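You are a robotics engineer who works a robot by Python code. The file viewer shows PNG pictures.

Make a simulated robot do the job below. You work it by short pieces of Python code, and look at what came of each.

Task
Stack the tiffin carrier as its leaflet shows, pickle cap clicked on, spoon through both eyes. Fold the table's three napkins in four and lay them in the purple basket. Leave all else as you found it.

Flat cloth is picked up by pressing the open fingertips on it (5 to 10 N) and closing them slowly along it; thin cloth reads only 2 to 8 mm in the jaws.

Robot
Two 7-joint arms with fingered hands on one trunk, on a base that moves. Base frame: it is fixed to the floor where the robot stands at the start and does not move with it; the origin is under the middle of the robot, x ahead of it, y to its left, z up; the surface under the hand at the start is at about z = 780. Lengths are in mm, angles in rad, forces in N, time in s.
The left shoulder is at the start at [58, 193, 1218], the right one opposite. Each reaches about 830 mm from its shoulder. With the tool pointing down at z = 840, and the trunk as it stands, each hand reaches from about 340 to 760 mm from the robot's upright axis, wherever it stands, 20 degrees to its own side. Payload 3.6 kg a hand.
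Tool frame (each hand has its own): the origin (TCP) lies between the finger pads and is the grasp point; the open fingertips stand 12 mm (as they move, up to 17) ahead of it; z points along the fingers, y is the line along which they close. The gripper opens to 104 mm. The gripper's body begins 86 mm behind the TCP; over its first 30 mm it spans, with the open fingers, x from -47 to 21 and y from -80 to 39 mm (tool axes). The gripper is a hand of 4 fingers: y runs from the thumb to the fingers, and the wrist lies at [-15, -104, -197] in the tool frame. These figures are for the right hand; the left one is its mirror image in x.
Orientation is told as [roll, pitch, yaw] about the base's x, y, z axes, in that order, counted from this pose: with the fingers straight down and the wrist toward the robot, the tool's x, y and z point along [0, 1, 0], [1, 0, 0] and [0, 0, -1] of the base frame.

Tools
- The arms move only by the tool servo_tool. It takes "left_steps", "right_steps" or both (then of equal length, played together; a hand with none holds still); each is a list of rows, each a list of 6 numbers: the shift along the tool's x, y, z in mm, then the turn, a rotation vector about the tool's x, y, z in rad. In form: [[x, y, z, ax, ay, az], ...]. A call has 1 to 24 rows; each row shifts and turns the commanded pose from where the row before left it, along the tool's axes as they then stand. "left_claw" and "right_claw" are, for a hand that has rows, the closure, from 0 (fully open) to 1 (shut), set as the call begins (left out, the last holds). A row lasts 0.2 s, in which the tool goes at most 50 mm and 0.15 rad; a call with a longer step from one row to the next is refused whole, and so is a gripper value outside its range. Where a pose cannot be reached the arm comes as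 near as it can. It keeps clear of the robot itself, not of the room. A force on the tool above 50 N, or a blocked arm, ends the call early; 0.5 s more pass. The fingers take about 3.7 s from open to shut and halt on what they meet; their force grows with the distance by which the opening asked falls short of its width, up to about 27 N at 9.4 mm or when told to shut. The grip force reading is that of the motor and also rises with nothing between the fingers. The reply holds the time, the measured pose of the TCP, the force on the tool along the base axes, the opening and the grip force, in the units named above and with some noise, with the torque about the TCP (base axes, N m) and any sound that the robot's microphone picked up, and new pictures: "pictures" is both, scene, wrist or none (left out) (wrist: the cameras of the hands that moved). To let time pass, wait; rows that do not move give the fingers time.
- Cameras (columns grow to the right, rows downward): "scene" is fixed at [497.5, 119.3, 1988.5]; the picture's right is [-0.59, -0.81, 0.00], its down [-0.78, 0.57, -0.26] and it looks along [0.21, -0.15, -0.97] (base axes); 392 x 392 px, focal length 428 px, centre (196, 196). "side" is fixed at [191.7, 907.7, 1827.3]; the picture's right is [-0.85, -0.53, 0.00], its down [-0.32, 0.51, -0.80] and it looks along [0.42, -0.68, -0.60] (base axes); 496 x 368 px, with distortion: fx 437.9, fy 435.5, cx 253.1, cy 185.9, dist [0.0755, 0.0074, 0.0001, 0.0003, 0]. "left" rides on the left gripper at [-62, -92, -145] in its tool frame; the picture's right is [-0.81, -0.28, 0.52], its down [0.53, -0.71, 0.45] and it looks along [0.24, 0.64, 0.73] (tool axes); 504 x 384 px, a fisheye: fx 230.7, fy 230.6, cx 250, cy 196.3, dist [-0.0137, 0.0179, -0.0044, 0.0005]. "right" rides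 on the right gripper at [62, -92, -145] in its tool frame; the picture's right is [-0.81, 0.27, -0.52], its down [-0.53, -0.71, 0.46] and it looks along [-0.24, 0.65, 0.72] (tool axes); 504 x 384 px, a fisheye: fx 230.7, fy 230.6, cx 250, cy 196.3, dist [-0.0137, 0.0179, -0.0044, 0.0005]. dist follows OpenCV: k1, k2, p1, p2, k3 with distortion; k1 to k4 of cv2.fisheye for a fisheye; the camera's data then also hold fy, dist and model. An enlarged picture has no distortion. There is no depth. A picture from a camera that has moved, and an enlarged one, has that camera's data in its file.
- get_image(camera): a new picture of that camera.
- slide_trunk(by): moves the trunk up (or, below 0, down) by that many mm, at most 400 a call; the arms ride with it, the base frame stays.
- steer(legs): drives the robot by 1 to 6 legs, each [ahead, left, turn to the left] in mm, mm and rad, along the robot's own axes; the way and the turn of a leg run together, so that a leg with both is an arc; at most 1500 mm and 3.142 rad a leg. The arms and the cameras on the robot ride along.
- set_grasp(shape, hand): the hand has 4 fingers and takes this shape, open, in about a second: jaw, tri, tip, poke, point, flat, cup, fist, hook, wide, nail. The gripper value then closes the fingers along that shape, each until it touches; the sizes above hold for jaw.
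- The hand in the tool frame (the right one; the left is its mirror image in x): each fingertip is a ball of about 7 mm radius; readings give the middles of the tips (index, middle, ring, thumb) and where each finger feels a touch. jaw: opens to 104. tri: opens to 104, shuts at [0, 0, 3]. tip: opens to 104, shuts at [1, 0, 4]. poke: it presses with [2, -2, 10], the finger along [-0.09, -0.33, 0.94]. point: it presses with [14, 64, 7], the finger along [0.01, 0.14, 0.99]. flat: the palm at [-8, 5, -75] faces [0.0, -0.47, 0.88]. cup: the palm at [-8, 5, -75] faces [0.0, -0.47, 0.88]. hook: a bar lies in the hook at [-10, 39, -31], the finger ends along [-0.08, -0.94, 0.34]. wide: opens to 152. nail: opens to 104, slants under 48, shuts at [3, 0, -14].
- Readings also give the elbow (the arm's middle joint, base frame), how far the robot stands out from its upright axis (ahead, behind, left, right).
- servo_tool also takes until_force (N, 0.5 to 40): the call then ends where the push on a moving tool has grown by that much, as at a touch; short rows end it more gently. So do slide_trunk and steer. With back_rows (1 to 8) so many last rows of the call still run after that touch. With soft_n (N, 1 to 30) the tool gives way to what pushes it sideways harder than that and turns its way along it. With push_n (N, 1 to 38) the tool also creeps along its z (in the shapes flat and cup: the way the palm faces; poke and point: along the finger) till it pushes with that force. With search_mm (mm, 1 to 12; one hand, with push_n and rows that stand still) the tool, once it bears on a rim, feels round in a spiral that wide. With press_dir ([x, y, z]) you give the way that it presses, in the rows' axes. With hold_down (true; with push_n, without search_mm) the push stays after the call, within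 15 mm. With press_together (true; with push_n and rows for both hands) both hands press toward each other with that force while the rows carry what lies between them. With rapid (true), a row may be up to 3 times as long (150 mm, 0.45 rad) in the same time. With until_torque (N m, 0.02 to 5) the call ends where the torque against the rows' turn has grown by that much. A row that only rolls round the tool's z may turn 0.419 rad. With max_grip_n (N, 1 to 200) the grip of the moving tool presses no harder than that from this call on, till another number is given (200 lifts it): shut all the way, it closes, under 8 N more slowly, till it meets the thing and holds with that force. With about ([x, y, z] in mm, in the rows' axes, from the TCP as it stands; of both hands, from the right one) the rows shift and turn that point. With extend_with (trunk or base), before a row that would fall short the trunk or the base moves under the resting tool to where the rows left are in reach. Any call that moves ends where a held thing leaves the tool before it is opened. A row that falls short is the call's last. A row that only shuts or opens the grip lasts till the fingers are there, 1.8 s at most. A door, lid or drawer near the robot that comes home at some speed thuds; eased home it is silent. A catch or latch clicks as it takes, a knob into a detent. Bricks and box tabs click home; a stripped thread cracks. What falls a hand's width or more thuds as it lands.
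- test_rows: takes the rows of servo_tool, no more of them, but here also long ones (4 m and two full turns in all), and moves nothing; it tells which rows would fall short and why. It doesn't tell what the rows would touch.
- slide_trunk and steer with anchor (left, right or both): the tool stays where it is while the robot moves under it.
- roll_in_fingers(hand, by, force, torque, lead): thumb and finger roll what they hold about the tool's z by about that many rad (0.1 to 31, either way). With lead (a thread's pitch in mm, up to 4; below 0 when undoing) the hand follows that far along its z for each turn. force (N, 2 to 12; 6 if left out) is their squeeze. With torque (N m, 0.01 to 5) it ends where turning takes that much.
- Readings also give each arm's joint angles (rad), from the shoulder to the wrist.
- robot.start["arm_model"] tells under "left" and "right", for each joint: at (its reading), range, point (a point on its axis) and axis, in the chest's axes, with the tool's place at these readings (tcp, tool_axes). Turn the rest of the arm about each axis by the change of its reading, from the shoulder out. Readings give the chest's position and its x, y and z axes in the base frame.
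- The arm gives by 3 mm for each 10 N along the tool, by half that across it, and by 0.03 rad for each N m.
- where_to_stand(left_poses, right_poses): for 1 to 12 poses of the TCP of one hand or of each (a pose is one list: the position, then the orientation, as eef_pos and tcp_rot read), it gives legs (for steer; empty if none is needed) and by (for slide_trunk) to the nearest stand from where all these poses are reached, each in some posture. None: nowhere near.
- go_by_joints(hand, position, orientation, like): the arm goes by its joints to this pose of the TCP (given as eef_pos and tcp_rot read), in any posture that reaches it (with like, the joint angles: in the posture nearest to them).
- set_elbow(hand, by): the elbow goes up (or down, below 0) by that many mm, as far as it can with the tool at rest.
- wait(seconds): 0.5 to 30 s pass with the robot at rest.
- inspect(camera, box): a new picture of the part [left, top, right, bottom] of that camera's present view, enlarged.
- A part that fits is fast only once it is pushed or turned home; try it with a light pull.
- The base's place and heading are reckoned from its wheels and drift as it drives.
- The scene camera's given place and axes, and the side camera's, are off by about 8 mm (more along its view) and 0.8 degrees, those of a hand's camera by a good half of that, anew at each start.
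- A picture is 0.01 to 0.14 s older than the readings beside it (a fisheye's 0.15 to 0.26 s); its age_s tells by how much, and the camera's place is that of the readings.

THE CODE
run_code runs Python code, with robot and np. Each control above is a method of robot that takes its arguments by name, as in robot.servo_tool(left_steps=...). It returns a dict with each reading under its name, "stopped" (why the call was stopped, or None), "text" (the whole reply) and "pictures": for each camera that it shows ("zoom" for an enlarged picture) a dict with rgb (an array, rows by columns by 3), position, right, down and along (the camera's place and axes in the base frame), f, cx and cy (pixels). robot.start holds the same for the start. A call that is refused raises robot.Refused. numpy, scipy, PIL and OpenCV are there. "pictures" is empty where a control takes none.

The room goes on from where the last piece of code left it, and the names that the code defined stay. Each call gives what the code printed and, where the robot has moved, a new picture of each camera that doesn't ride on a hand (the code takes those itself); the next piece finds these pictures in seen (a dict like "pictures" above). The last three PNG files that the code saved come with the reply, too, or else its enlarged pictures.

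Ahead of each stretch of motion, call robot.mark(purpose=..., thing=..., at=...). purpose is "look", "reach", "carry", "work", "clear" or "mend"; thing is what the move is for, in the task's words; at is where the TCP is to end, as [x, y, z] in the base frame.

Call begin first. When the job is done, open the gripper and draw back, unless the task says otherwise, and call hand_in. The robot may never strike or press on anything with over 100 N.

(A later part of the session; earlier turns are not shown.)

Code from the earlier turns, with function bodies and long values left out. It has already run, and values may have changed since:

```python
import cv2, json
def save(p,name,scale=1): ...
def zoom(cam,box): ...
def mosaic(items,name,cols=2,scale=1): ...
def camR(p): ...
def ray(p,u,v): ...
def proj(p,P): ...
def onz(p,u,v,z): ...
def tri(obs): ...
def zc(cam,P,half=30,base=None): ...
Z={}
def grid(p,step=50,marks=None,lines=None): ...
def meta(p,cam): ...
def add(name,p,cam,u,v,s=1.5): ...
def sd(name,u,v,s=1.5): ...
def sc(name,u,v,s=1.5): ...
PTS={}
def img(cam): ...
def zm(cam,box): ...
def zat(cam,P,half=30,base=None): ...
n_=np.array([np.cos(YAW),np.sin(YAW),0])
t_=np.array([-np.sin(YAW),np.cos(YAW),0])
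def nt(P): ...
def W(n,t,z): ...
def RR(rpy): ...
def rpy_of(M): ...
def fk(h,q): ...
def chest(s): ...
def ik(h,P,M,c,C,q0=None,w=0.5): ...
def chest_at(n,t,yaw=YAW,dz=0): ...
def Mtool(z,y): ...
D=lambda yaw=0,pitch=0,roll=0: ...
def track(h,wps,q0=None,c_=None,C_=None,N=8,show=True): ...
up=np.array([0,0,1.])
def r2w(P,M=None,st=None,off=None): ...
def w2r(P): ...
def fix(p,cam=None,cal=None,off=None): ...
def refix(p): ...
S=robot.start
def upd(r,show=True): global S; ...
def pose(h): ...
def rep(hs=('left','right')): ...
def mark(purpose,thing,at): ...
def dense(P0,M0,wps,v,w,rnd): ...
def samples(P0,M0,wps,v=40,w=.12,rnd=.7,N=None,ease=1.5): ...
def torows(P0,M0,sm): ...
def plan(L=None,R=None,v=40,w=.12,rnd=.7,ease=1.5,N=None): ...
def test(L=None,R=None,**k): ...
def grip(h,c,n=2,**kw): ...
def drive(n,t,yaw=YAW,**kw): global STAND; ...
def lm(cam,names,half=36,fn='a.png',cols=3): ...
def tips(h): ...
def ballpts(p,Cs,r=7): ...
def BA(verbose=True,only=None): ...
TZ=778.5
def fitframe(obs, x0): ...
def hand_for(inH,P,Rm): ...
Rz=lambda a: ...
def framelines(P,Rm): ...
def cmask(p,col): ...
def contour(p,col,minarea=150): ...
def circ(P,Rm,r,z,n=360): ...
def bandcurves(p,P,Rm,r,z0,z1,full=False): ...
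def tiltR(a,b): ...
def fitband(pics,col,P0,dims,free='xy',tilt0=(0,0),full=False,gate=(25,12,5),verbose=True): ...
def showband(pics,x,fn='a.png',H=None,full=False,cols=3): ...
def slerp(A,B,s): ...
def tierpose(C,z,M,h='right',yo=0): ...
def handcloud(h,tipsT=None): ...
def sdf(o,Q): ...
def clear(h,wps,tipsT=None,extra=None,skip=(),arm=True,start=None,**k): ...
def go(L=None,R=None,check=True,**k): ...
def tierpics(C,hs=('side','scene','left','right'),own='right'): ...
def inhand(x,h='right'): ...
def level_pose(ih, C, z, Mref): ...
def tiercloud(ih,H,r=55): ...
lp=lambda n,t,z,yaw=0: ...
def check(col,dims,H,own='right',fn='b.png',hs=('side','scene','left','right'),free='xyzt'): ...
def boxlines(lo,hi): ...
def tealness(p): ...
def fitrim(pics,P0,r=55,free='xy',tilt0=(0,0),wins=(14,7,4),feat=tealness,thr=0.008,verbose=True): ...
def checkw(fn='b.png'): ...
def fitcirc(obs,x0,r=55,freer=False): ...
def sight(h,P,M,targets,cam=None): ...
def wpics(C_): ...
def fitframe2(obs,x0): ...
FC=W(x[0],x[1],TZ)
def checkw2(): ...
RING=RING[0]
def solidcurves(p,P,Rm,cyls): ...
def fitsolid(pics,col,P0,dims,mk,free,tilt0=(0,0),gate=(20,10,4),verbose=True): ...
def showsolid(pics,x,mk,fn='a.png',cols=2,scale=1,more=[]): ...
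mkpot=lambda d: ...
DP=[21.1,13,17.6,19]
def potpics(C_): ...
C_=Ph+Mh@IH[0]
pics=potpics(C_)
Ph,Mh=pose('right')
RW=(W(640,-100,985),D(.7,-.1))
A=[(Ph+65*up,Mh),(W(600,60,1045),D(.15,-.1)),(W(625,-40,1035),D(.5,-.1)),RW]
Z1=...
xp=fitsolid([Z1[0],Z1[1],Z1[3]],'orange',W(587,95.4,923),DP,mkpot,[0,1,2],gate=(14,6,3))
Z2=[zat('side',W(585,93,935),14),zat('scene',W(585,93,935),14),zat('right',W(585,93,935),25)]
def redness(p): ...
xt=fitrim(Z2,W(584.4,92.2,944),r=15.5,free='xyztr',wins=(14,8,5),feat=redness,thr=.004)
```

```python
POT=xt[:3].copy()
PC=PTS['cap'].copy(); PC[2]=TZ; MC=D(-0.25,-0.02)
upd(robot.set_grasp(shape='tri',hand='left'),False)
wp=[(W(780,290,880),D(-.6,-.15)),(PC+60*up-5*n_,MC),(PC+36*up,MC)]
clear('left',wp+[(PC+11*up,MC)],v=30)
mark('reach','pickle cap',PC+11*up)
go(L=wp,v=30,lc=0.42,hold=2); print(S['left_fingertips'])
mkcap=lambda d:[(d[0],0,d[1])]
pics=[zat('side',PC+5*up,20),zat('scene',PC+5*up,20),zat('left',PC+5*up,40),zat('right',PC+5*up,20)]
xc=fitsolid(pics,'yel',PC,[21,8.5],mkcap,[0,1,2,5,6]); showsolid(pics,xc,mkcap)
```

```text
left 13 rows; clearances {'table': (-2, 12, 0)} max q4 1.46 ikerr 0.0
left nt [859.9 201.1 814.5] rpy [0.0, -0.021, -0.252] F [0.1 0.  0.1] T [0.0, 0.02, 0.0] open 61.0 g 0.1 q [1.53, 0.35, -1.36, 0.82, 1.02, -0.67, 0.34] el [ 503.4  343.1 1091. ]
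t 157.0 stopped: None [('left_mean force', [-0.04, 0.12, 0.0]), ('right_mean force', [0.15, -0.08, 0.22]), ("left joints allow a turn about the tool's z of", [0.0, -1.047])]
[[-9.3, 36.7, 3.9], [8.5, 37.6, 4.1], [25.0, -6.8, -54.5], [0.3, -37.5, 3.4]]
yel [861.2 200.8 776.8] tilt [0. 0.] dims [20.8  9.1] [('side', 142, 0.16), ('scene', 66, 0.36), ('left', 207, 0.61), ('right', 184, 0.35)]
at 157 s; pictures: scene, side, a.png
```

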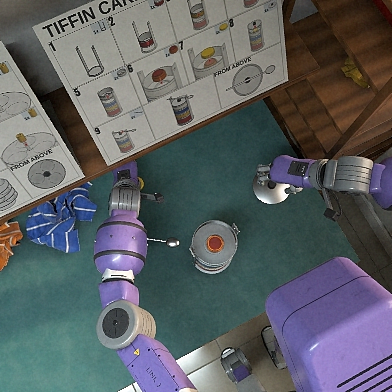

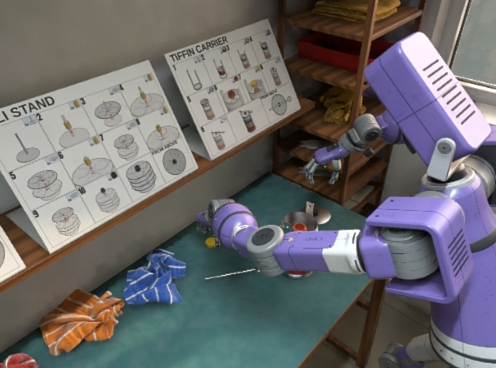

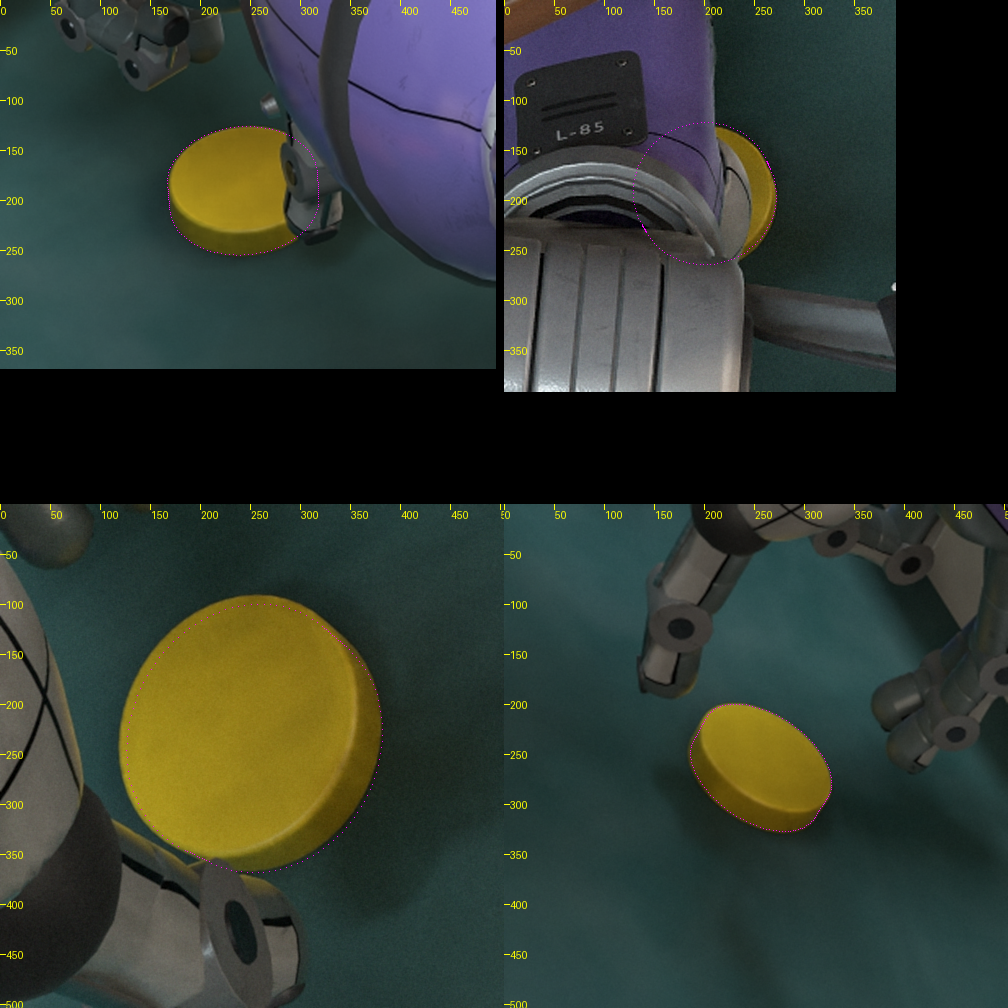

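```python
PC=W(860.8,201.2,TZ)
r=go(L=[(PC+18*up,MC),(PC+5*up,MC)],v=4,until_force=1.5,ease=.5); print(S.get('left_touch'),[nt(x) for x in tips('left')])
grip('left',0.72,4,max_grip_n=8); print(S.get('left_touch'))
mark('carry','pickle cap',POT+8*up)
Ph,Mh=pose('left')
go(L=[(Ph+25*up,MC)],v=6,hold=1)
Ph,Mh=pose('left'); C_=Ph-11*up
pics=[zat('side',C_+5*up,20),zat('scene',C_+5*up,20),zat('left',C_+5*up,45),zat('right',C_+5*up,20)]
DC=[20.8,9.0]
xc=fitsolid(pics,'yel',C_,DC,mkcap,[0,1,2,3,4]); showsolid(pics,xc,mkcap); print(inhand(xc,'left'))
```

```text
left nt [861.1 201.1 793. ] rpy [0.0, -0.021, -0.252] F [ 0.2 -0.1  0.2] T [0.0, 0.03, 0.01] open 61.0 g 0.1 q [1.5, 0.3, -1.35, 0.71, 1.04, -0.62, 0.26] el [ 502.8  326.8 1082. ]
t 159.2 stopped: stopped in row 8 (left hand): the force on the tool changed by as much as was asked; the commanded pose now lies on the row's line, as far along as the tool got [("left joints allow a turn about the tool's z of", [0.0, -0.873]), ('stopped in row 8 (left hand)', "the force on the tool changed by as much as was asked; the commanded pose now lies on the row's line, as far along as the tool got")]
None [array([894.4, 182.9, 789.9]), array([899.7, 199.9, 789.7]), array([859.6, 227.2, 847.3]), array([824.9, 210.7, 788.8])]
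left nt [861.2 201.4 793. ] rpy [0.0, -0.023, -0.252] F [0.2 0.  0.3] T [-0.03, 0.0, 0.0] open 35.8 g 7.8 q [1.5, 0.3, -1.35, 0.71, 1.04, -0.62, 0.26] el [ 502.7  327.8 1082. ]
t 160.9 stopped: None [('left_mean force', [-0.13, 0.08, 0.53]), ('left_touch', [[-6.8, 19.1, 3.3], [6.9, 17.8, 4.3], None, [-0.6, -21.9, 2.4]]), ('right_mean force', [0.09, -0.16, 0.3]), ("left joints allow a turn about the tool's z of", [0.0, -0.873])]
[[-8.2, 23.6, 4.6], [8.5, 22.3, 4.2], [24.4, -6.9, -62.1], [-0.4, -27.8, 2.5]]
[[-6.8, 19.1, 3.3], [6.9, 17.8, 4.3], None, [-0.6, -21.9, 2.4]]
left nt [860.5 202.5 817.8] rpy [0.002, -0.014, -0.242] F [ 0.2  0.1 -0.1] T [-0.02, 0.02, -0.01] open 35.8 g 8.0 q [1.53, 0.35, -1.35, 0.82, 1.0, -0.7, 0.34] el [ 503.5  342.1 1092. ]
t 162.5 stopped: None [('left_touch', [[-7.1, 19.8, 3.9], [7.2, 17.5, 3.0], None, [0.2, -21.7, 3.5]]), ("left joints allow a turn about the tool's z of", [0.175, -1.047])]
yel [859.3 203.  801.1] tilt [ 1.  -0.3] dims [20.8  9. ] [('side', 117, 0.27), ('scene', 61, 0.44), ('left', 169, 0.59), ('right', 159, 0.5)]
(array([ 0.2, -1.6, 16.7]), array([ 0.,  0., -1.]))
at 163 s; pictures: scene, side, a.png
```

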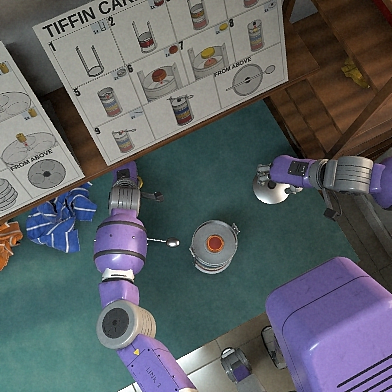

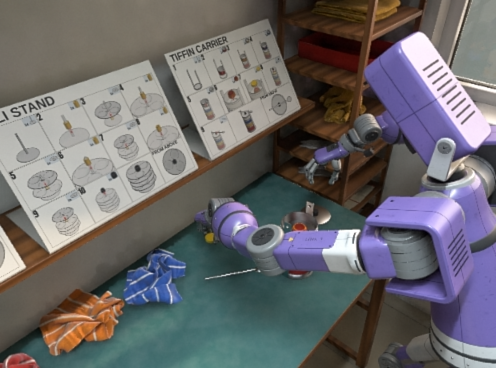

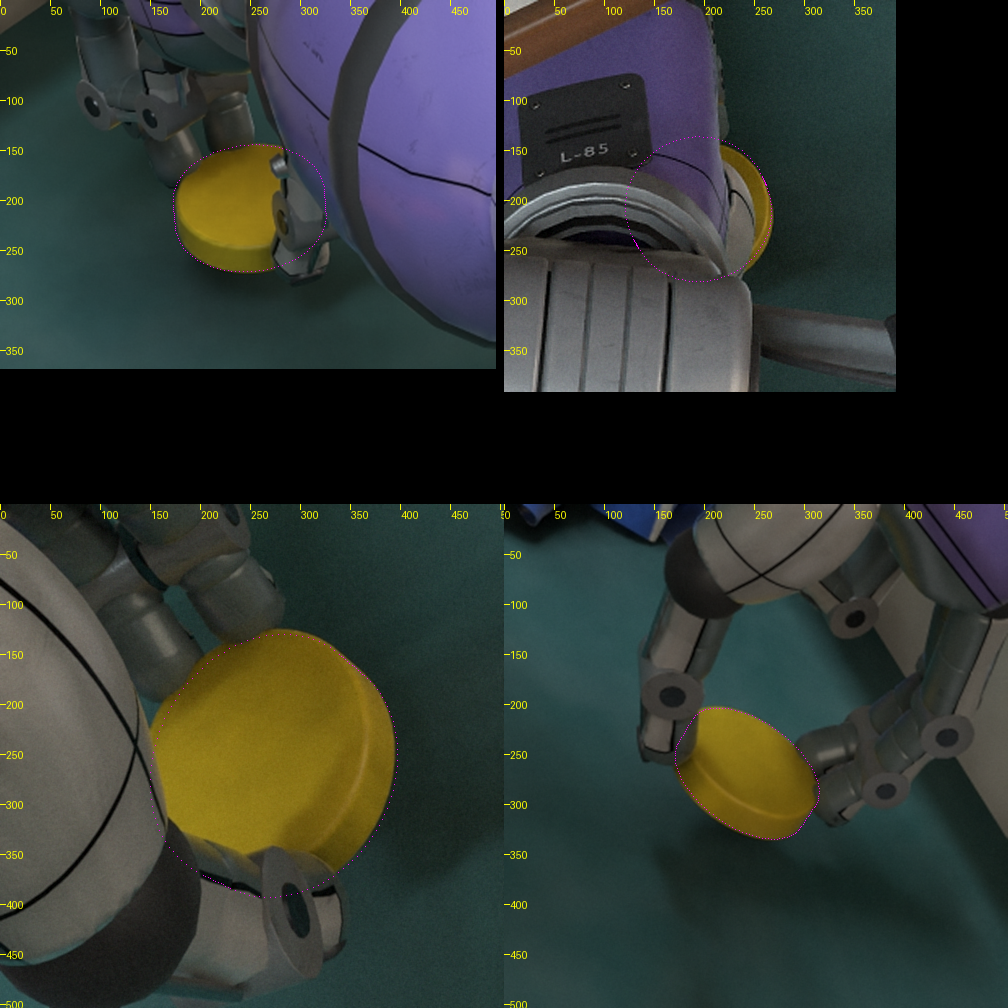

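```python
IH=(np.array([0.0,-1.7,15]),MC.T@up)
wp=[lp(790,200,850,-.25),lp(700,170,960,-.2),lp(665,115,1015,-.1),lp(590,93,1015,-.05),lp(584.5,92.3,985,-.05),lp(584.5,92.3,953,-.05)]
clear('left',wp,extra=np.array([[0,0,5,23.]]),skip=('stack',),v=30)
go(L=wp,v=30,hold=1)
def capcheck():
    Ph,Mh=pose('left'); C_=Ph+Mh@IH[0]
    pics=[zat('scene',C_,20),zat('left',C_,45),zat('right',C_,28),zat('side',C_,20)]
    xc=fitsolid(pics[:3],'yel',C_,DC,mkcap,[0,1,2],gate=(15,8,3))
    showsolid(pics,xc,mkcap,scale=1.3,more=[circ(POT,np.eye(3),17.6,0,60),circ(POT,np.eye(3),21.1,-6,60),circ(POT,np.eye(3),21.1,-14,60)]); print(inhand(xc,'left')[0]); return xc,pics
xc,pics=capcheck()
```

```text
left 17 rows; clearances {'table': (17, 0, 46), 'upR': (30, 14, 46), 'upL': (31, 16, 20)} max q4 2.31 ikerr 0.0
left nt [585.2  92.7 968.6] rpy [-0.002, -0.024, -0.057] F [-0.   0.1  0. ] T [-0.02, 0.01, 0.01] open 33.8 g 8.3 q [1.62, 0.55, -1.42, 2.31, 0.63, -1.76, 1.52] el [ 492.6  401.1 1120. ]
t 166.3 stopped: None [('left_touch', [[-8.0, 18.2, 4.8], [7.1, 17.2, 4.1], None, [-1.2, -23.3, 4.2]]), ("left joints allow a turn about the tool's z of", [4.363, -1.396])]
yel [581.   91.5 957.4] tilt [0. 0.] dims [20.8  9. ] [('scene', 0, None), ('left', 106, 0.13), ('right', 138, 0.2)]
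[-1.4 -4.4 11.1]
at 166 s; pictures: scene, side, a.png
```

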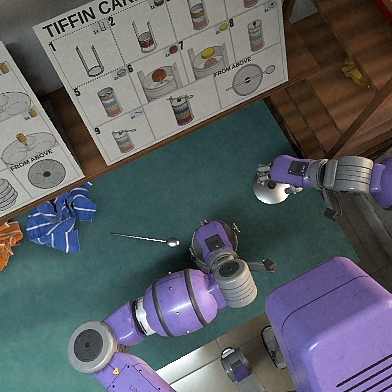

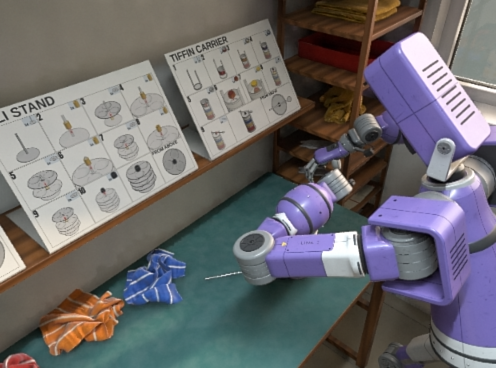

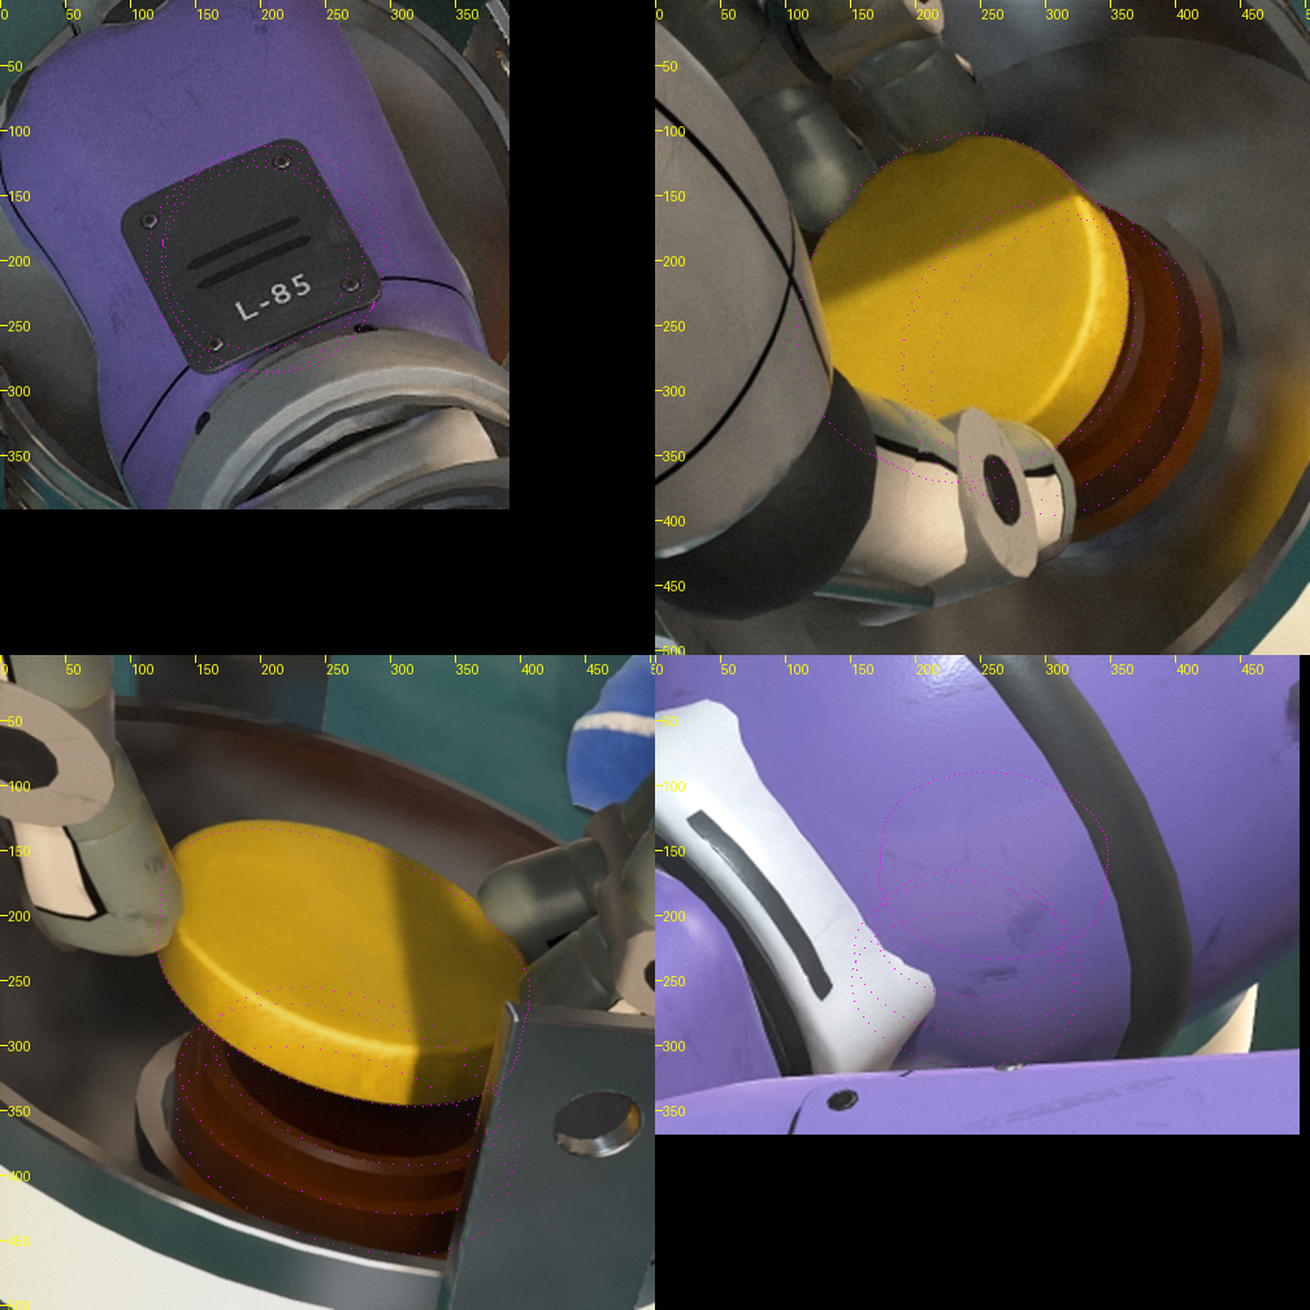

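```python
Ph,Mh=pose('left')
go(L=[(Ph+1.6*n_+0.3*t_-9.5*up,Mh)],v=4,until_force=2,hold=0)
IH=(np.array([-.7,-3,12]),IH[1])
xc,pics=capcheck(); print(S.get('left_touch'))
```

```text
left nt [587.2  93.5 957.9] rpy [-0.002, -0.023, -0.057] F [ 0.   0.  -0.1] T [0.0, 0.01, 0.01] open 33.5 g 7.5 q [1.6, 0.56, -1.43, 2.29, 0.6, -1.73, 1.52] el [ 489.3  402.6 1115. ]
t 167.5 stopped: None [('left_touch', [[-8.1, 17.6, 5.1], [7.0, 16.7, 3.7], None, [-0.5, -23.3, 4.2]]), ("left joints allow a turn about the tool's z of", [4.363, -1.396])]
yel [583.3  92.8 946.4] tilt [0. 0.] dims [20.8  9. ] [('scene', 0, None), ('left', 106, 0.11), ('right', 152, 0.2)]
[-1.  -4.2 11.4]
[[-8.1, 17.6, 5.1], [7.0, 16.7, 3.7], None, [-0.5, -23.3, 4.2]]
at 168 s; pictures: scene, side, a.png
```

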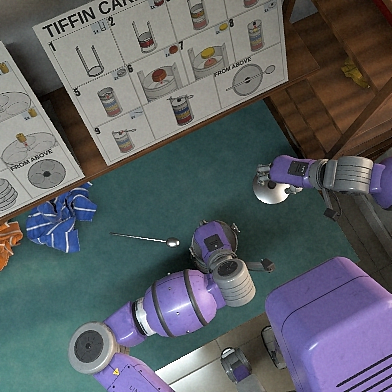

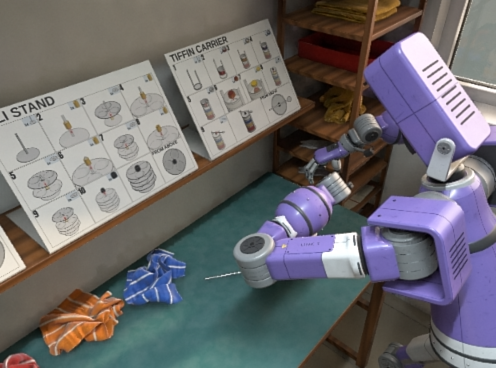

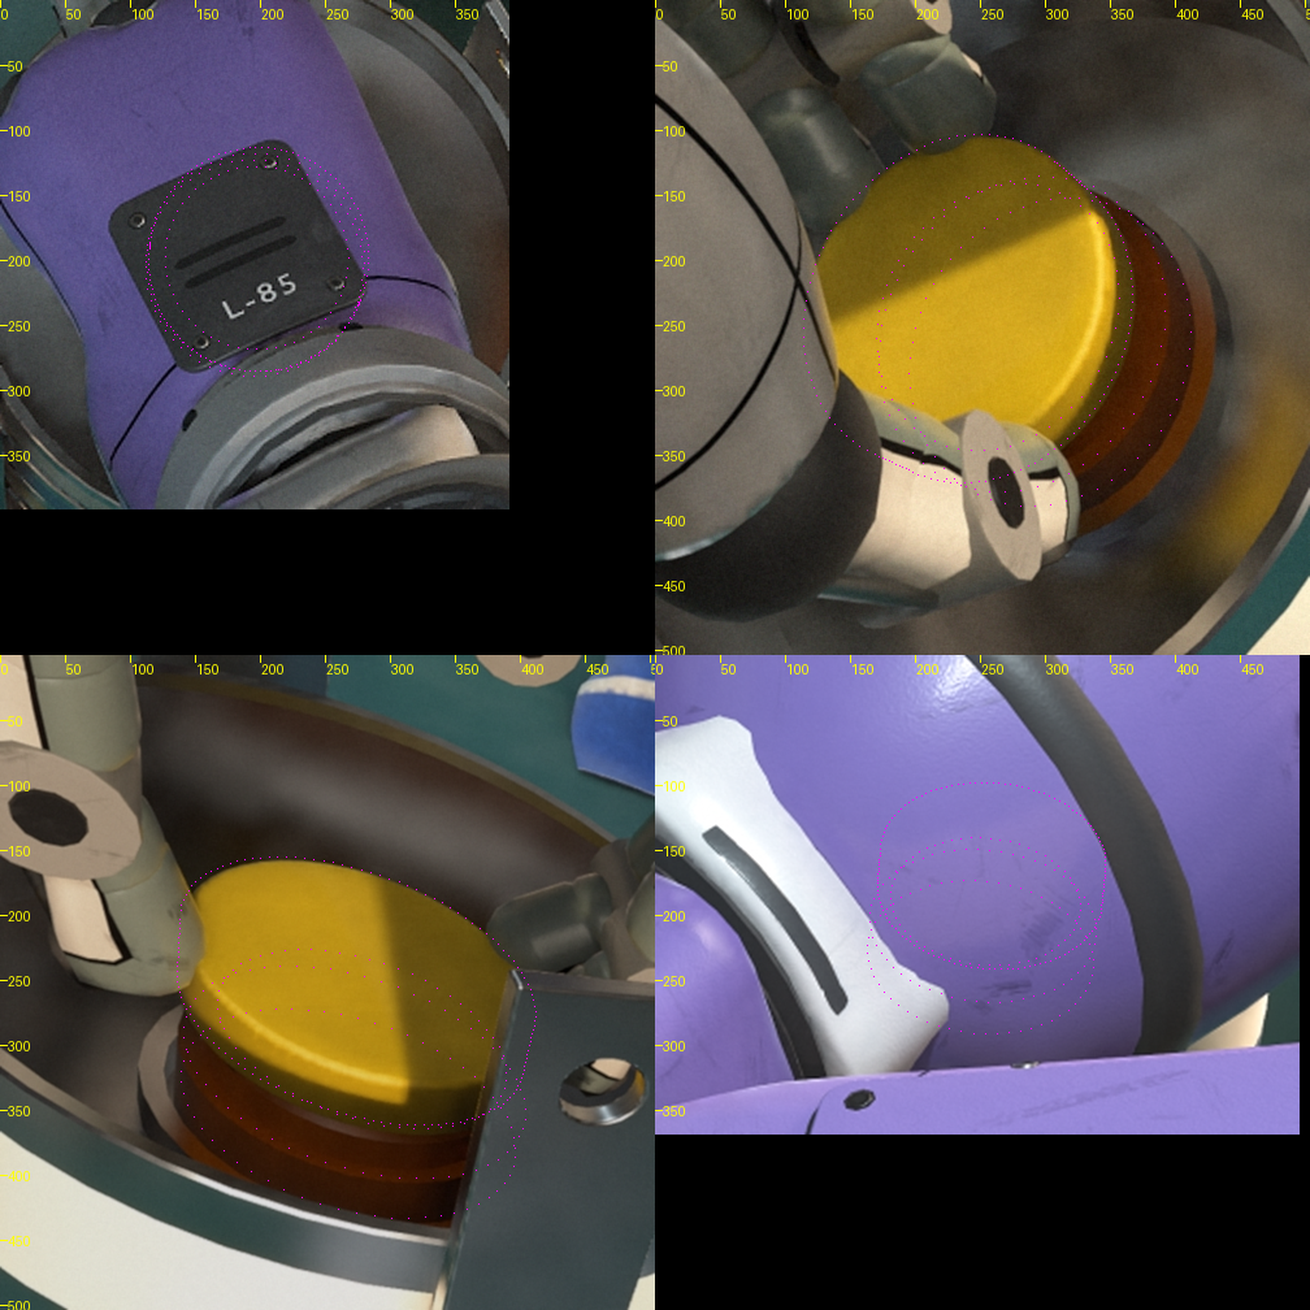

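```python
Ph,Mh=pose('left'); d=0.3*n_-0.6*t_
r=go(L=[(Ph+d-1*up,Mh),(Ph+d-13*up,Mh)],v=1.5,until_force=5,ease=.5)
xc,pics=capcheck(); print(S.get('left_touch'))
```

```text
left nt [587.9  92.6 952.3] rpy [-0.004, -0.023, -0.057] F [-0.1 -0.1  1.7] T [-0.01, -0.02, 0.01] open 33.8 g 8.0 q [1.59, 0.55, -1.44, 2.28, 0.58, -1.72, 1.52] el [ 488.3  402.5 1112. ]
t 169.8 stopped: stopped in row 9 (left hand): the force on the tool changed by as much as was asked; the commanded pose now lies on the row's line, as far along as the tool got [('left_touch', [[-7.5, 18.0, 5.7], [6.5, 17.3, 3.6], None, [0.4, -23.5, 3.2]]), ("left joints allow a turn about the tool's z of", [4.363, -1.396]), ('stopped in row 9 (left hand)', "the force on the tool changed by as much as was asked; the commanded pose now lies on the row's line, as far along as the tool got")]
yel [583.7  91.7 938.9] tilt [0. 0.] dims [20.8  9. ] [('scene', 0, None), ('left', 96, 0.27), ('right', 141, 0.25)]
[-1.1 -4.4 13.2]
[[-7.5, 18.0, 5.7], [6.5, 17.3, 3.6], None, [0.4, -23.5, 3.2]]
at 170 s; pictures: scene, side, a.png
```

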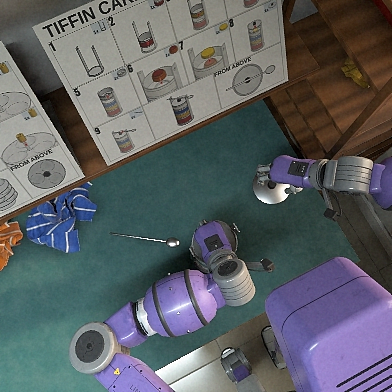

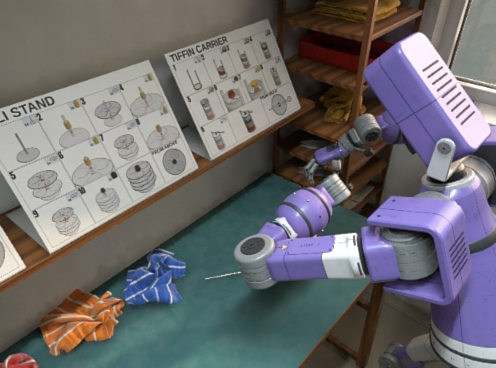

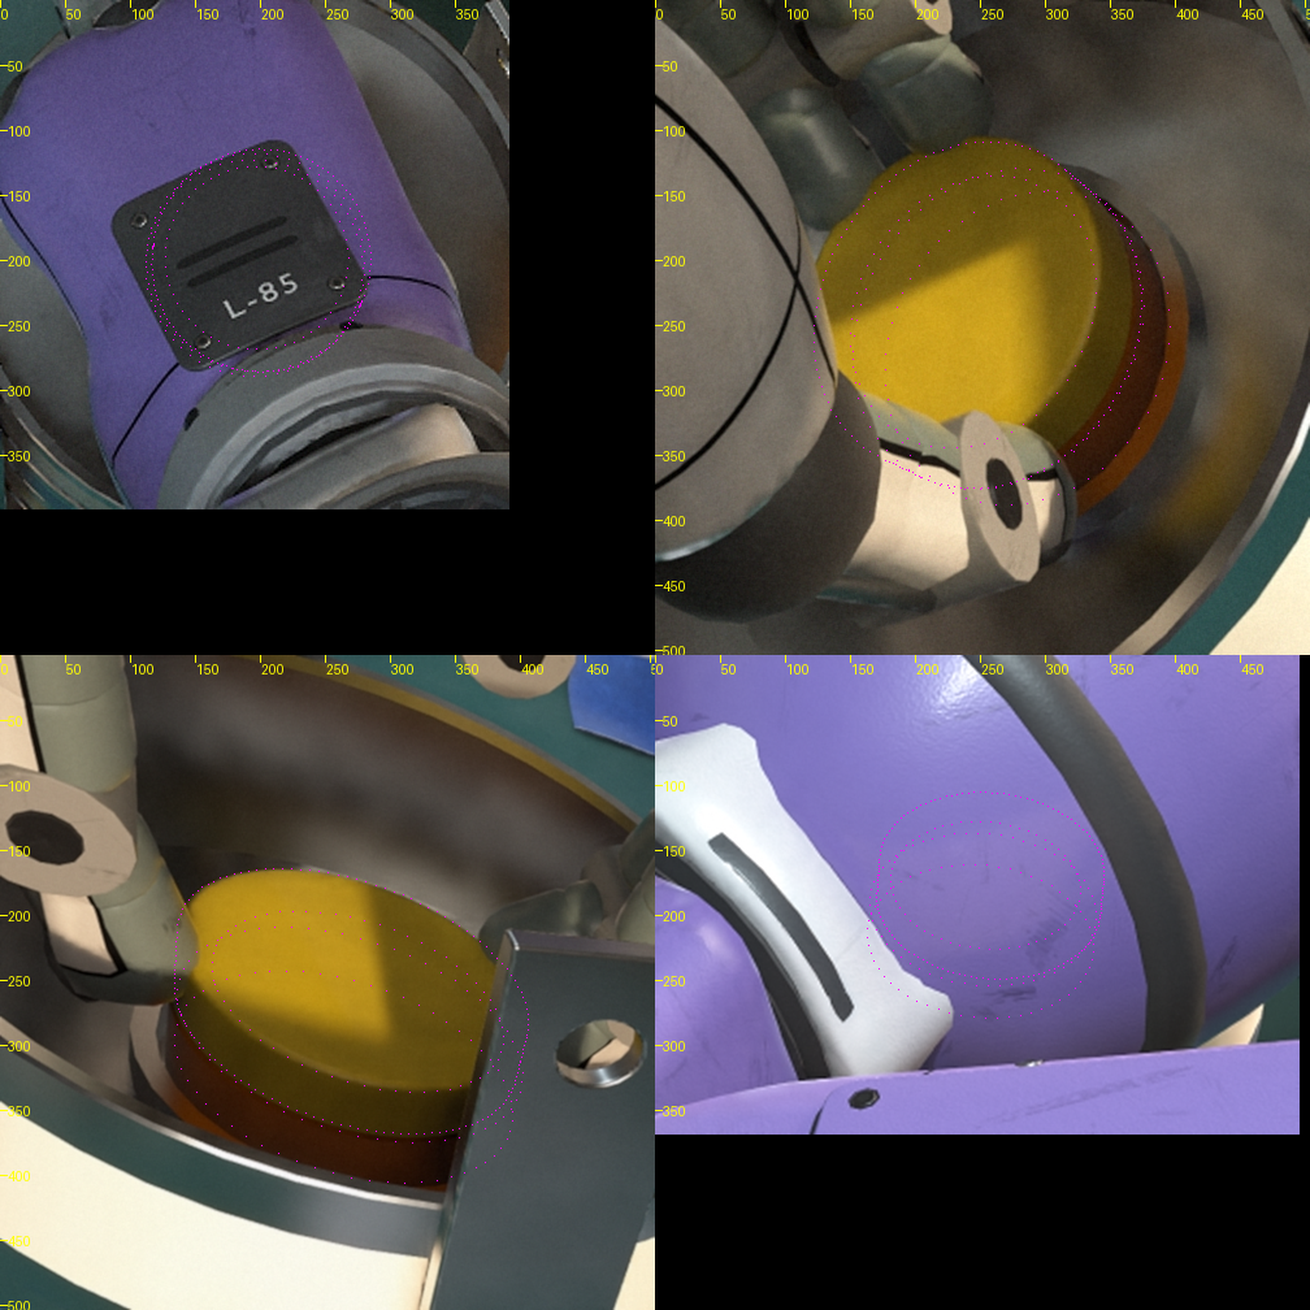

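```python
mark('work','pickle cap',POT+15*up)
grip('left',0.55,1,max_grip_n=200)
Ph,Mh=pose('left'); MC2=D(-0.055,0.0)
PT=W(584.6,92.2,968)
go(L=[(Ph+14*up,Mh),(PT,MC2)],v=8,show=False)
grip('left',0.97,1)
r=go(L=[(PT-20*up,MC2)],v=1.5,until_force=25,ease=.5); print(r['text'][-700:])
```

```text
left nt [587.7  92.6 951.6] rpy [-0.002, -0.023, -0.057] F [-0.7 -0.2 -0.2] T [0.0, -0.05, 0.03] open 47.0 g 0.1 q [1.59, 0.55, -1.44, 2.28, 0.58, -1.72, 1.52] el [ 488.3  402.5 1111. ]
t 171.2 stopped: None [('left_mean force', [-0.31, -0.07, 0.47]), ('left_touch', [None, [10.3, 52.0, -7.9], None, None]), ('right_mean force', [0.13, -0.18, 0.47]), ("left joints allow a turn about the tool's z of", [4.363, -1.396])]
[[-8.7, 29.9, 4.9], [9.2, 29.6, 4.1], [24.6, -7.2, -56.3], [0.5, -32.7, 3.1]]
left nt [584.8  92.1 967.6] rpy [0.0, 0.002, -0.048] F [-0.2 -0.   0. ] T [-0.01, -0.01, 0.0] open 2.2 g 0.0 q [1.61, 0.54, -1.4, 2.29, 0.66, -1.77, 1.52] el [ 493.   398.1 1118. ]
t 174.6 stopped: None [('left_mean force', [-0.2, -0.05, 0.0]), ('right_mean force', [0.14, -0.19, 0.49]), ("left joints allow a turn about the tool's z of", [4.363, -1.396])]
[[-7.9, 8.9, 5.1], [8.9, 9.2, 3.6], [24.6, -7.2, -56.3], [-0.1, -9.6, 2.7]]
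left nt [586.7  91.1 957.9] rpy [-0.009, -0.012, -0.055] F [ 2.2 -0.6 18.9] T [-0.12, -0.04, 0.0] open 4.5 g 6.2 q [1.59, 0.55, -1.41, 2.28, 0.61, -1.74, 1.51] el [ 489.6  400.7 1112. ]
t 177.9 stopped: None [('left_touch', [[-4.2, 6.4, 8.4], None, None, [-3.6, -2.9, 6.6]]), ("left joints allow a turn about the tool's z of", [4.363, -1.396]), ('heard', 'snap')]
0.002, -0.099, 0.543]
right_wrist_force: [0.2, -0.1, 0.6]
right_wrist_torque: [-0.02, 0.06, 0.02]
right_opening: 49.2
right_grasp_force: 0.0
right_shape: tri
right_fingertips: [[9.1, 32.4, 4.5], [-9.4, 32.2, 3.7], [-24.8, -7.1, -55.3], [0.1, -33.2, 3.6]]
right_joint angles: [1.593, 1.196, -1.276, 2.138, 1.218, -0.864, 0.297]
right_elbow: [294.0, -451.0, 1171.0]
left joints allow a turn about the tool's z of: [4.363, -1.396]
trunk travel left (down, up): [-446.0, 90.0]
robot x, y, heading: [179.6, 47.4, -0.157]
stands out: [530.0, 260.0, 390.0, 540.0]
chest position: [216.0, 39.2, 1224.5]
chest axes: [[0.9053, -0.1405, -0.4009], [0.1534, 0.9882, 0.0001], [0.3961, -0.0616, 0.9161]]
heard: snap
at 178 s; pictures: scene, side
```

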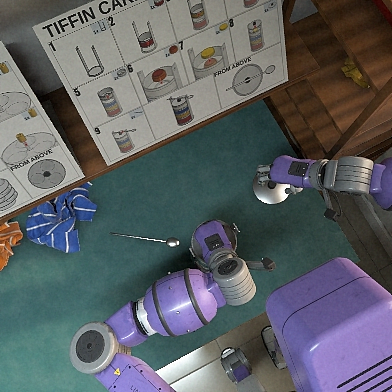

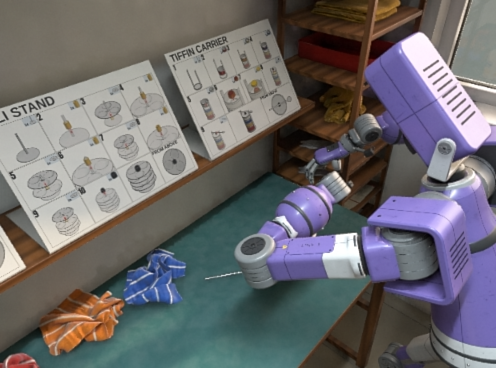

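```python
Ph,Mh=pose('left'); LW=(W(690,370,950),D(-1.0,-.25))
mark('clear','pickle cap',LW[0])
B=[(Ph+60*up,MC2),(W(610,130,1040),D(-.2,-.1)),(W(655,260,1020),D(-.7,-.2)),LW]
clear('left',B,skip=('stack',)); go(L=B,hold=1,lc=0.6)
Z2=[zat('side',W(585,93,940),14),zat('scene',W(585,93,940),14),zat('right',W(585,93,940),25)]
xc=fitsolid(Z2,'yel',W(584.5,92.1,937),DC,mkcap,[0,1,2,3,4],gate=(15,8,3))
Z1=[zat('side',FC+110*up,45),zat('left',FC+110*up,55),zat('scene',FC+170*up,30)]
mosaic([grid(p,lines=[circ(POT,np.eye(3),21.1,-6,40)]) for p in Z2]+[grid(p) for p in Z1],'a.png',3)
```

```text
left 13 rows; clearances {'upL': (31, 4, 24), 'upR': (35, 0, 2)} max q4 2.36 ikerr 0.0
left nt [688.3 371.3 941.5] rpy [-0.007, -0.244, -1.005] F [ 0.3  0.3 -0.3] T [-0.07, 0.04, -0.05] open 41.0 g 0.0 q [1.41, 1.23, -1.16, 1.5, 2.18, -0.87, -1.11] el [ 345.   547.7 1155. ]
t 180.9 stopped: None [("left joints allow a turn about the tool's z of", [2.269, -0.524])]
yel [586.7  92.9 936.2] tilt [-4.3 -1.2] dims [20.8  9. ] [('side', 134, 0.21), ('scene', 283, 0.13), ('right', 104, 0.31)]
at 181 s; pictures: scene, side, a.png
```

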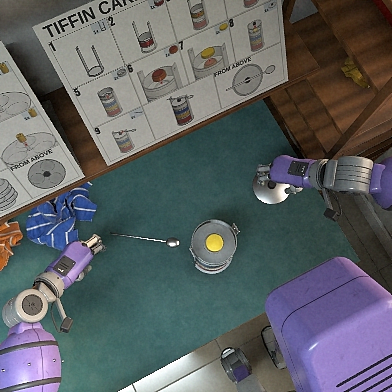

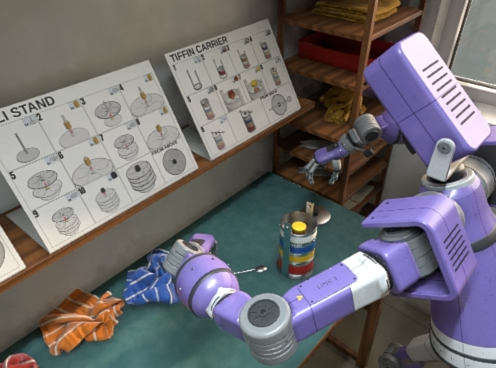

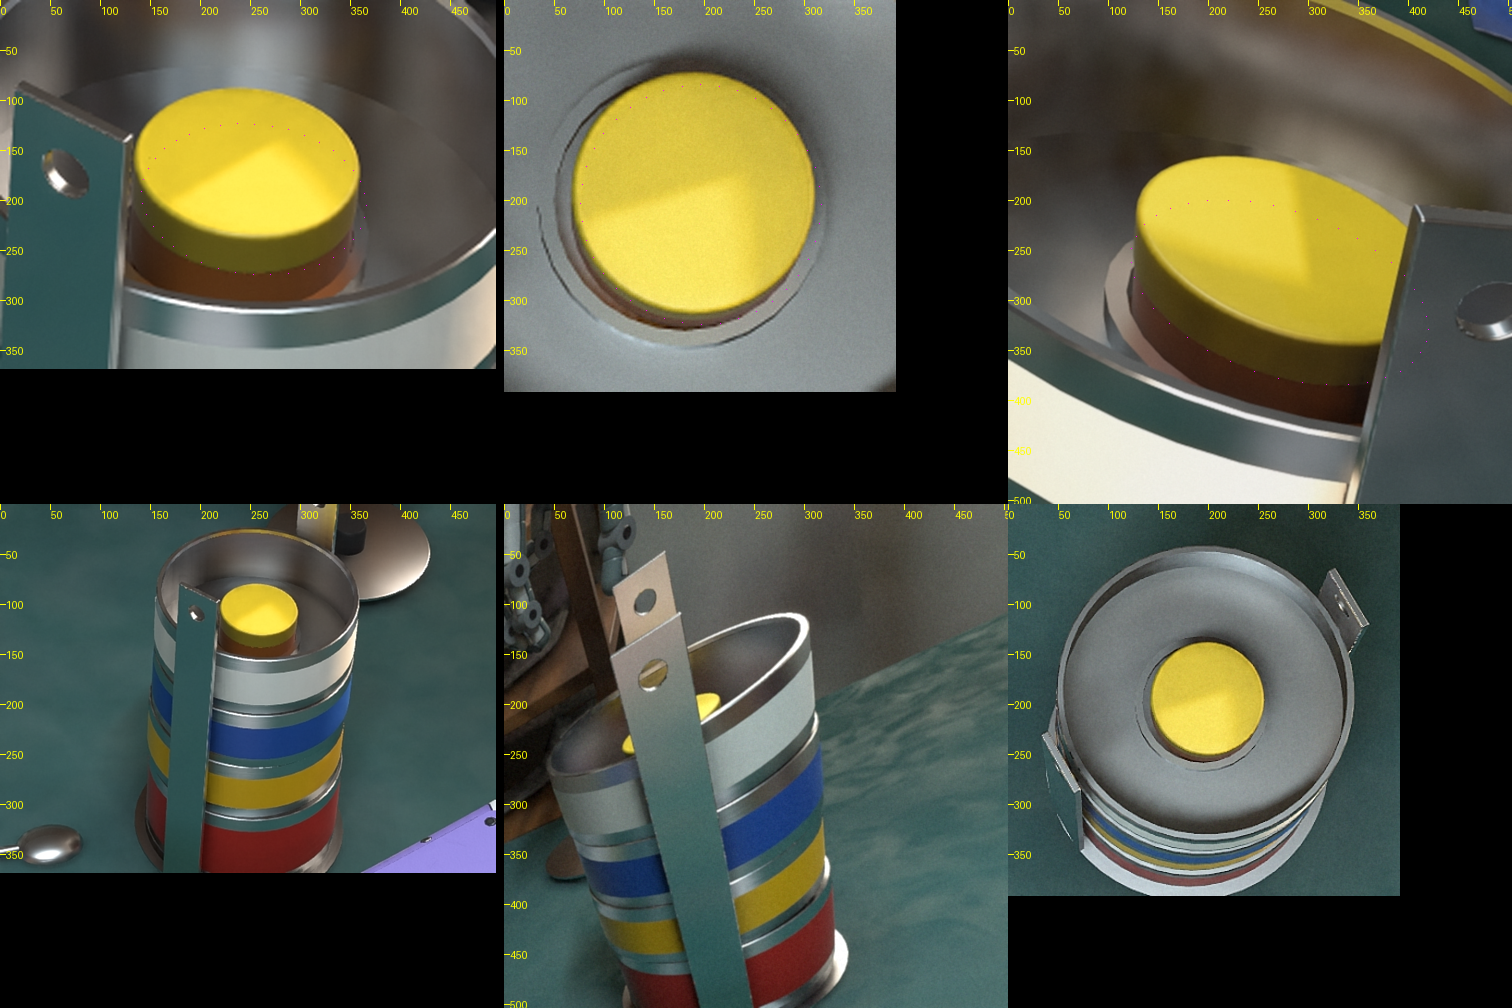

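```python
PL=PTS['knob'].copy(); ML=D(0.15,-0.02)
wp=[(PL+70*up,ML),(PL+32*up,ML)]
clear('right',wp,v=30)
mark('reach','tiffin lid',PL)
go(R=wp,v=30,rc=0.55,hold=1); print(S['right_fingertips'])
pics=[zat('side',PL-10*up,26),zat('scene',PL-10*up,28),zat('right',PL-10*up,85),zat('right',PL-5*up,30),zat('left',PL-10*up,25)]
xl=fitrim(pics[:3],PL-19*up,free='xyzr',wins=(14,8,4))
mosaic([grid(p,lines=[circ(xl[:3],np.eye(3),xl[5],0,120),circ(PL,np.eye(3),10.5,0,40),circ(PL,np.eye(3),10.5,-16,40)]) for p in pics],'a.png',3)
```

```text
right 8 rows; clearances {'lid': (18, 7, 24), 'table': (44, 7, 24)} max q4 2.14 ikerr 0.0
right nt [ 677.3 -147.2  835.5] rpy [0.002, -0.017, 0.154] F [ 0.1 -0.3  0.6] T [0.03, 0.05, 0.03] open 46.5 g 0.0 q [1.31, 1.03, -1.34, 1.89, 0.59, -0.9, 0.97] el [ 374.1 -374.3 1106. ]
t 182.9 stopped: None [("right joints allow a turn about the tool's z of", [2.443, -0.524])]
[[8.8, 29.9, 4.5], [-8.3, 29.9, 4.7], [-24.8, -7.1, -55.3], [0.1, -32.2, 3.4]]
rim [ 677.  -149.3  782.6] tilt [0. 0.] r 56.3 [('side', 68), ('scene', 80), ('right', 110)] med 0.4
at 183 s; pictures: scene, side, a.png
```

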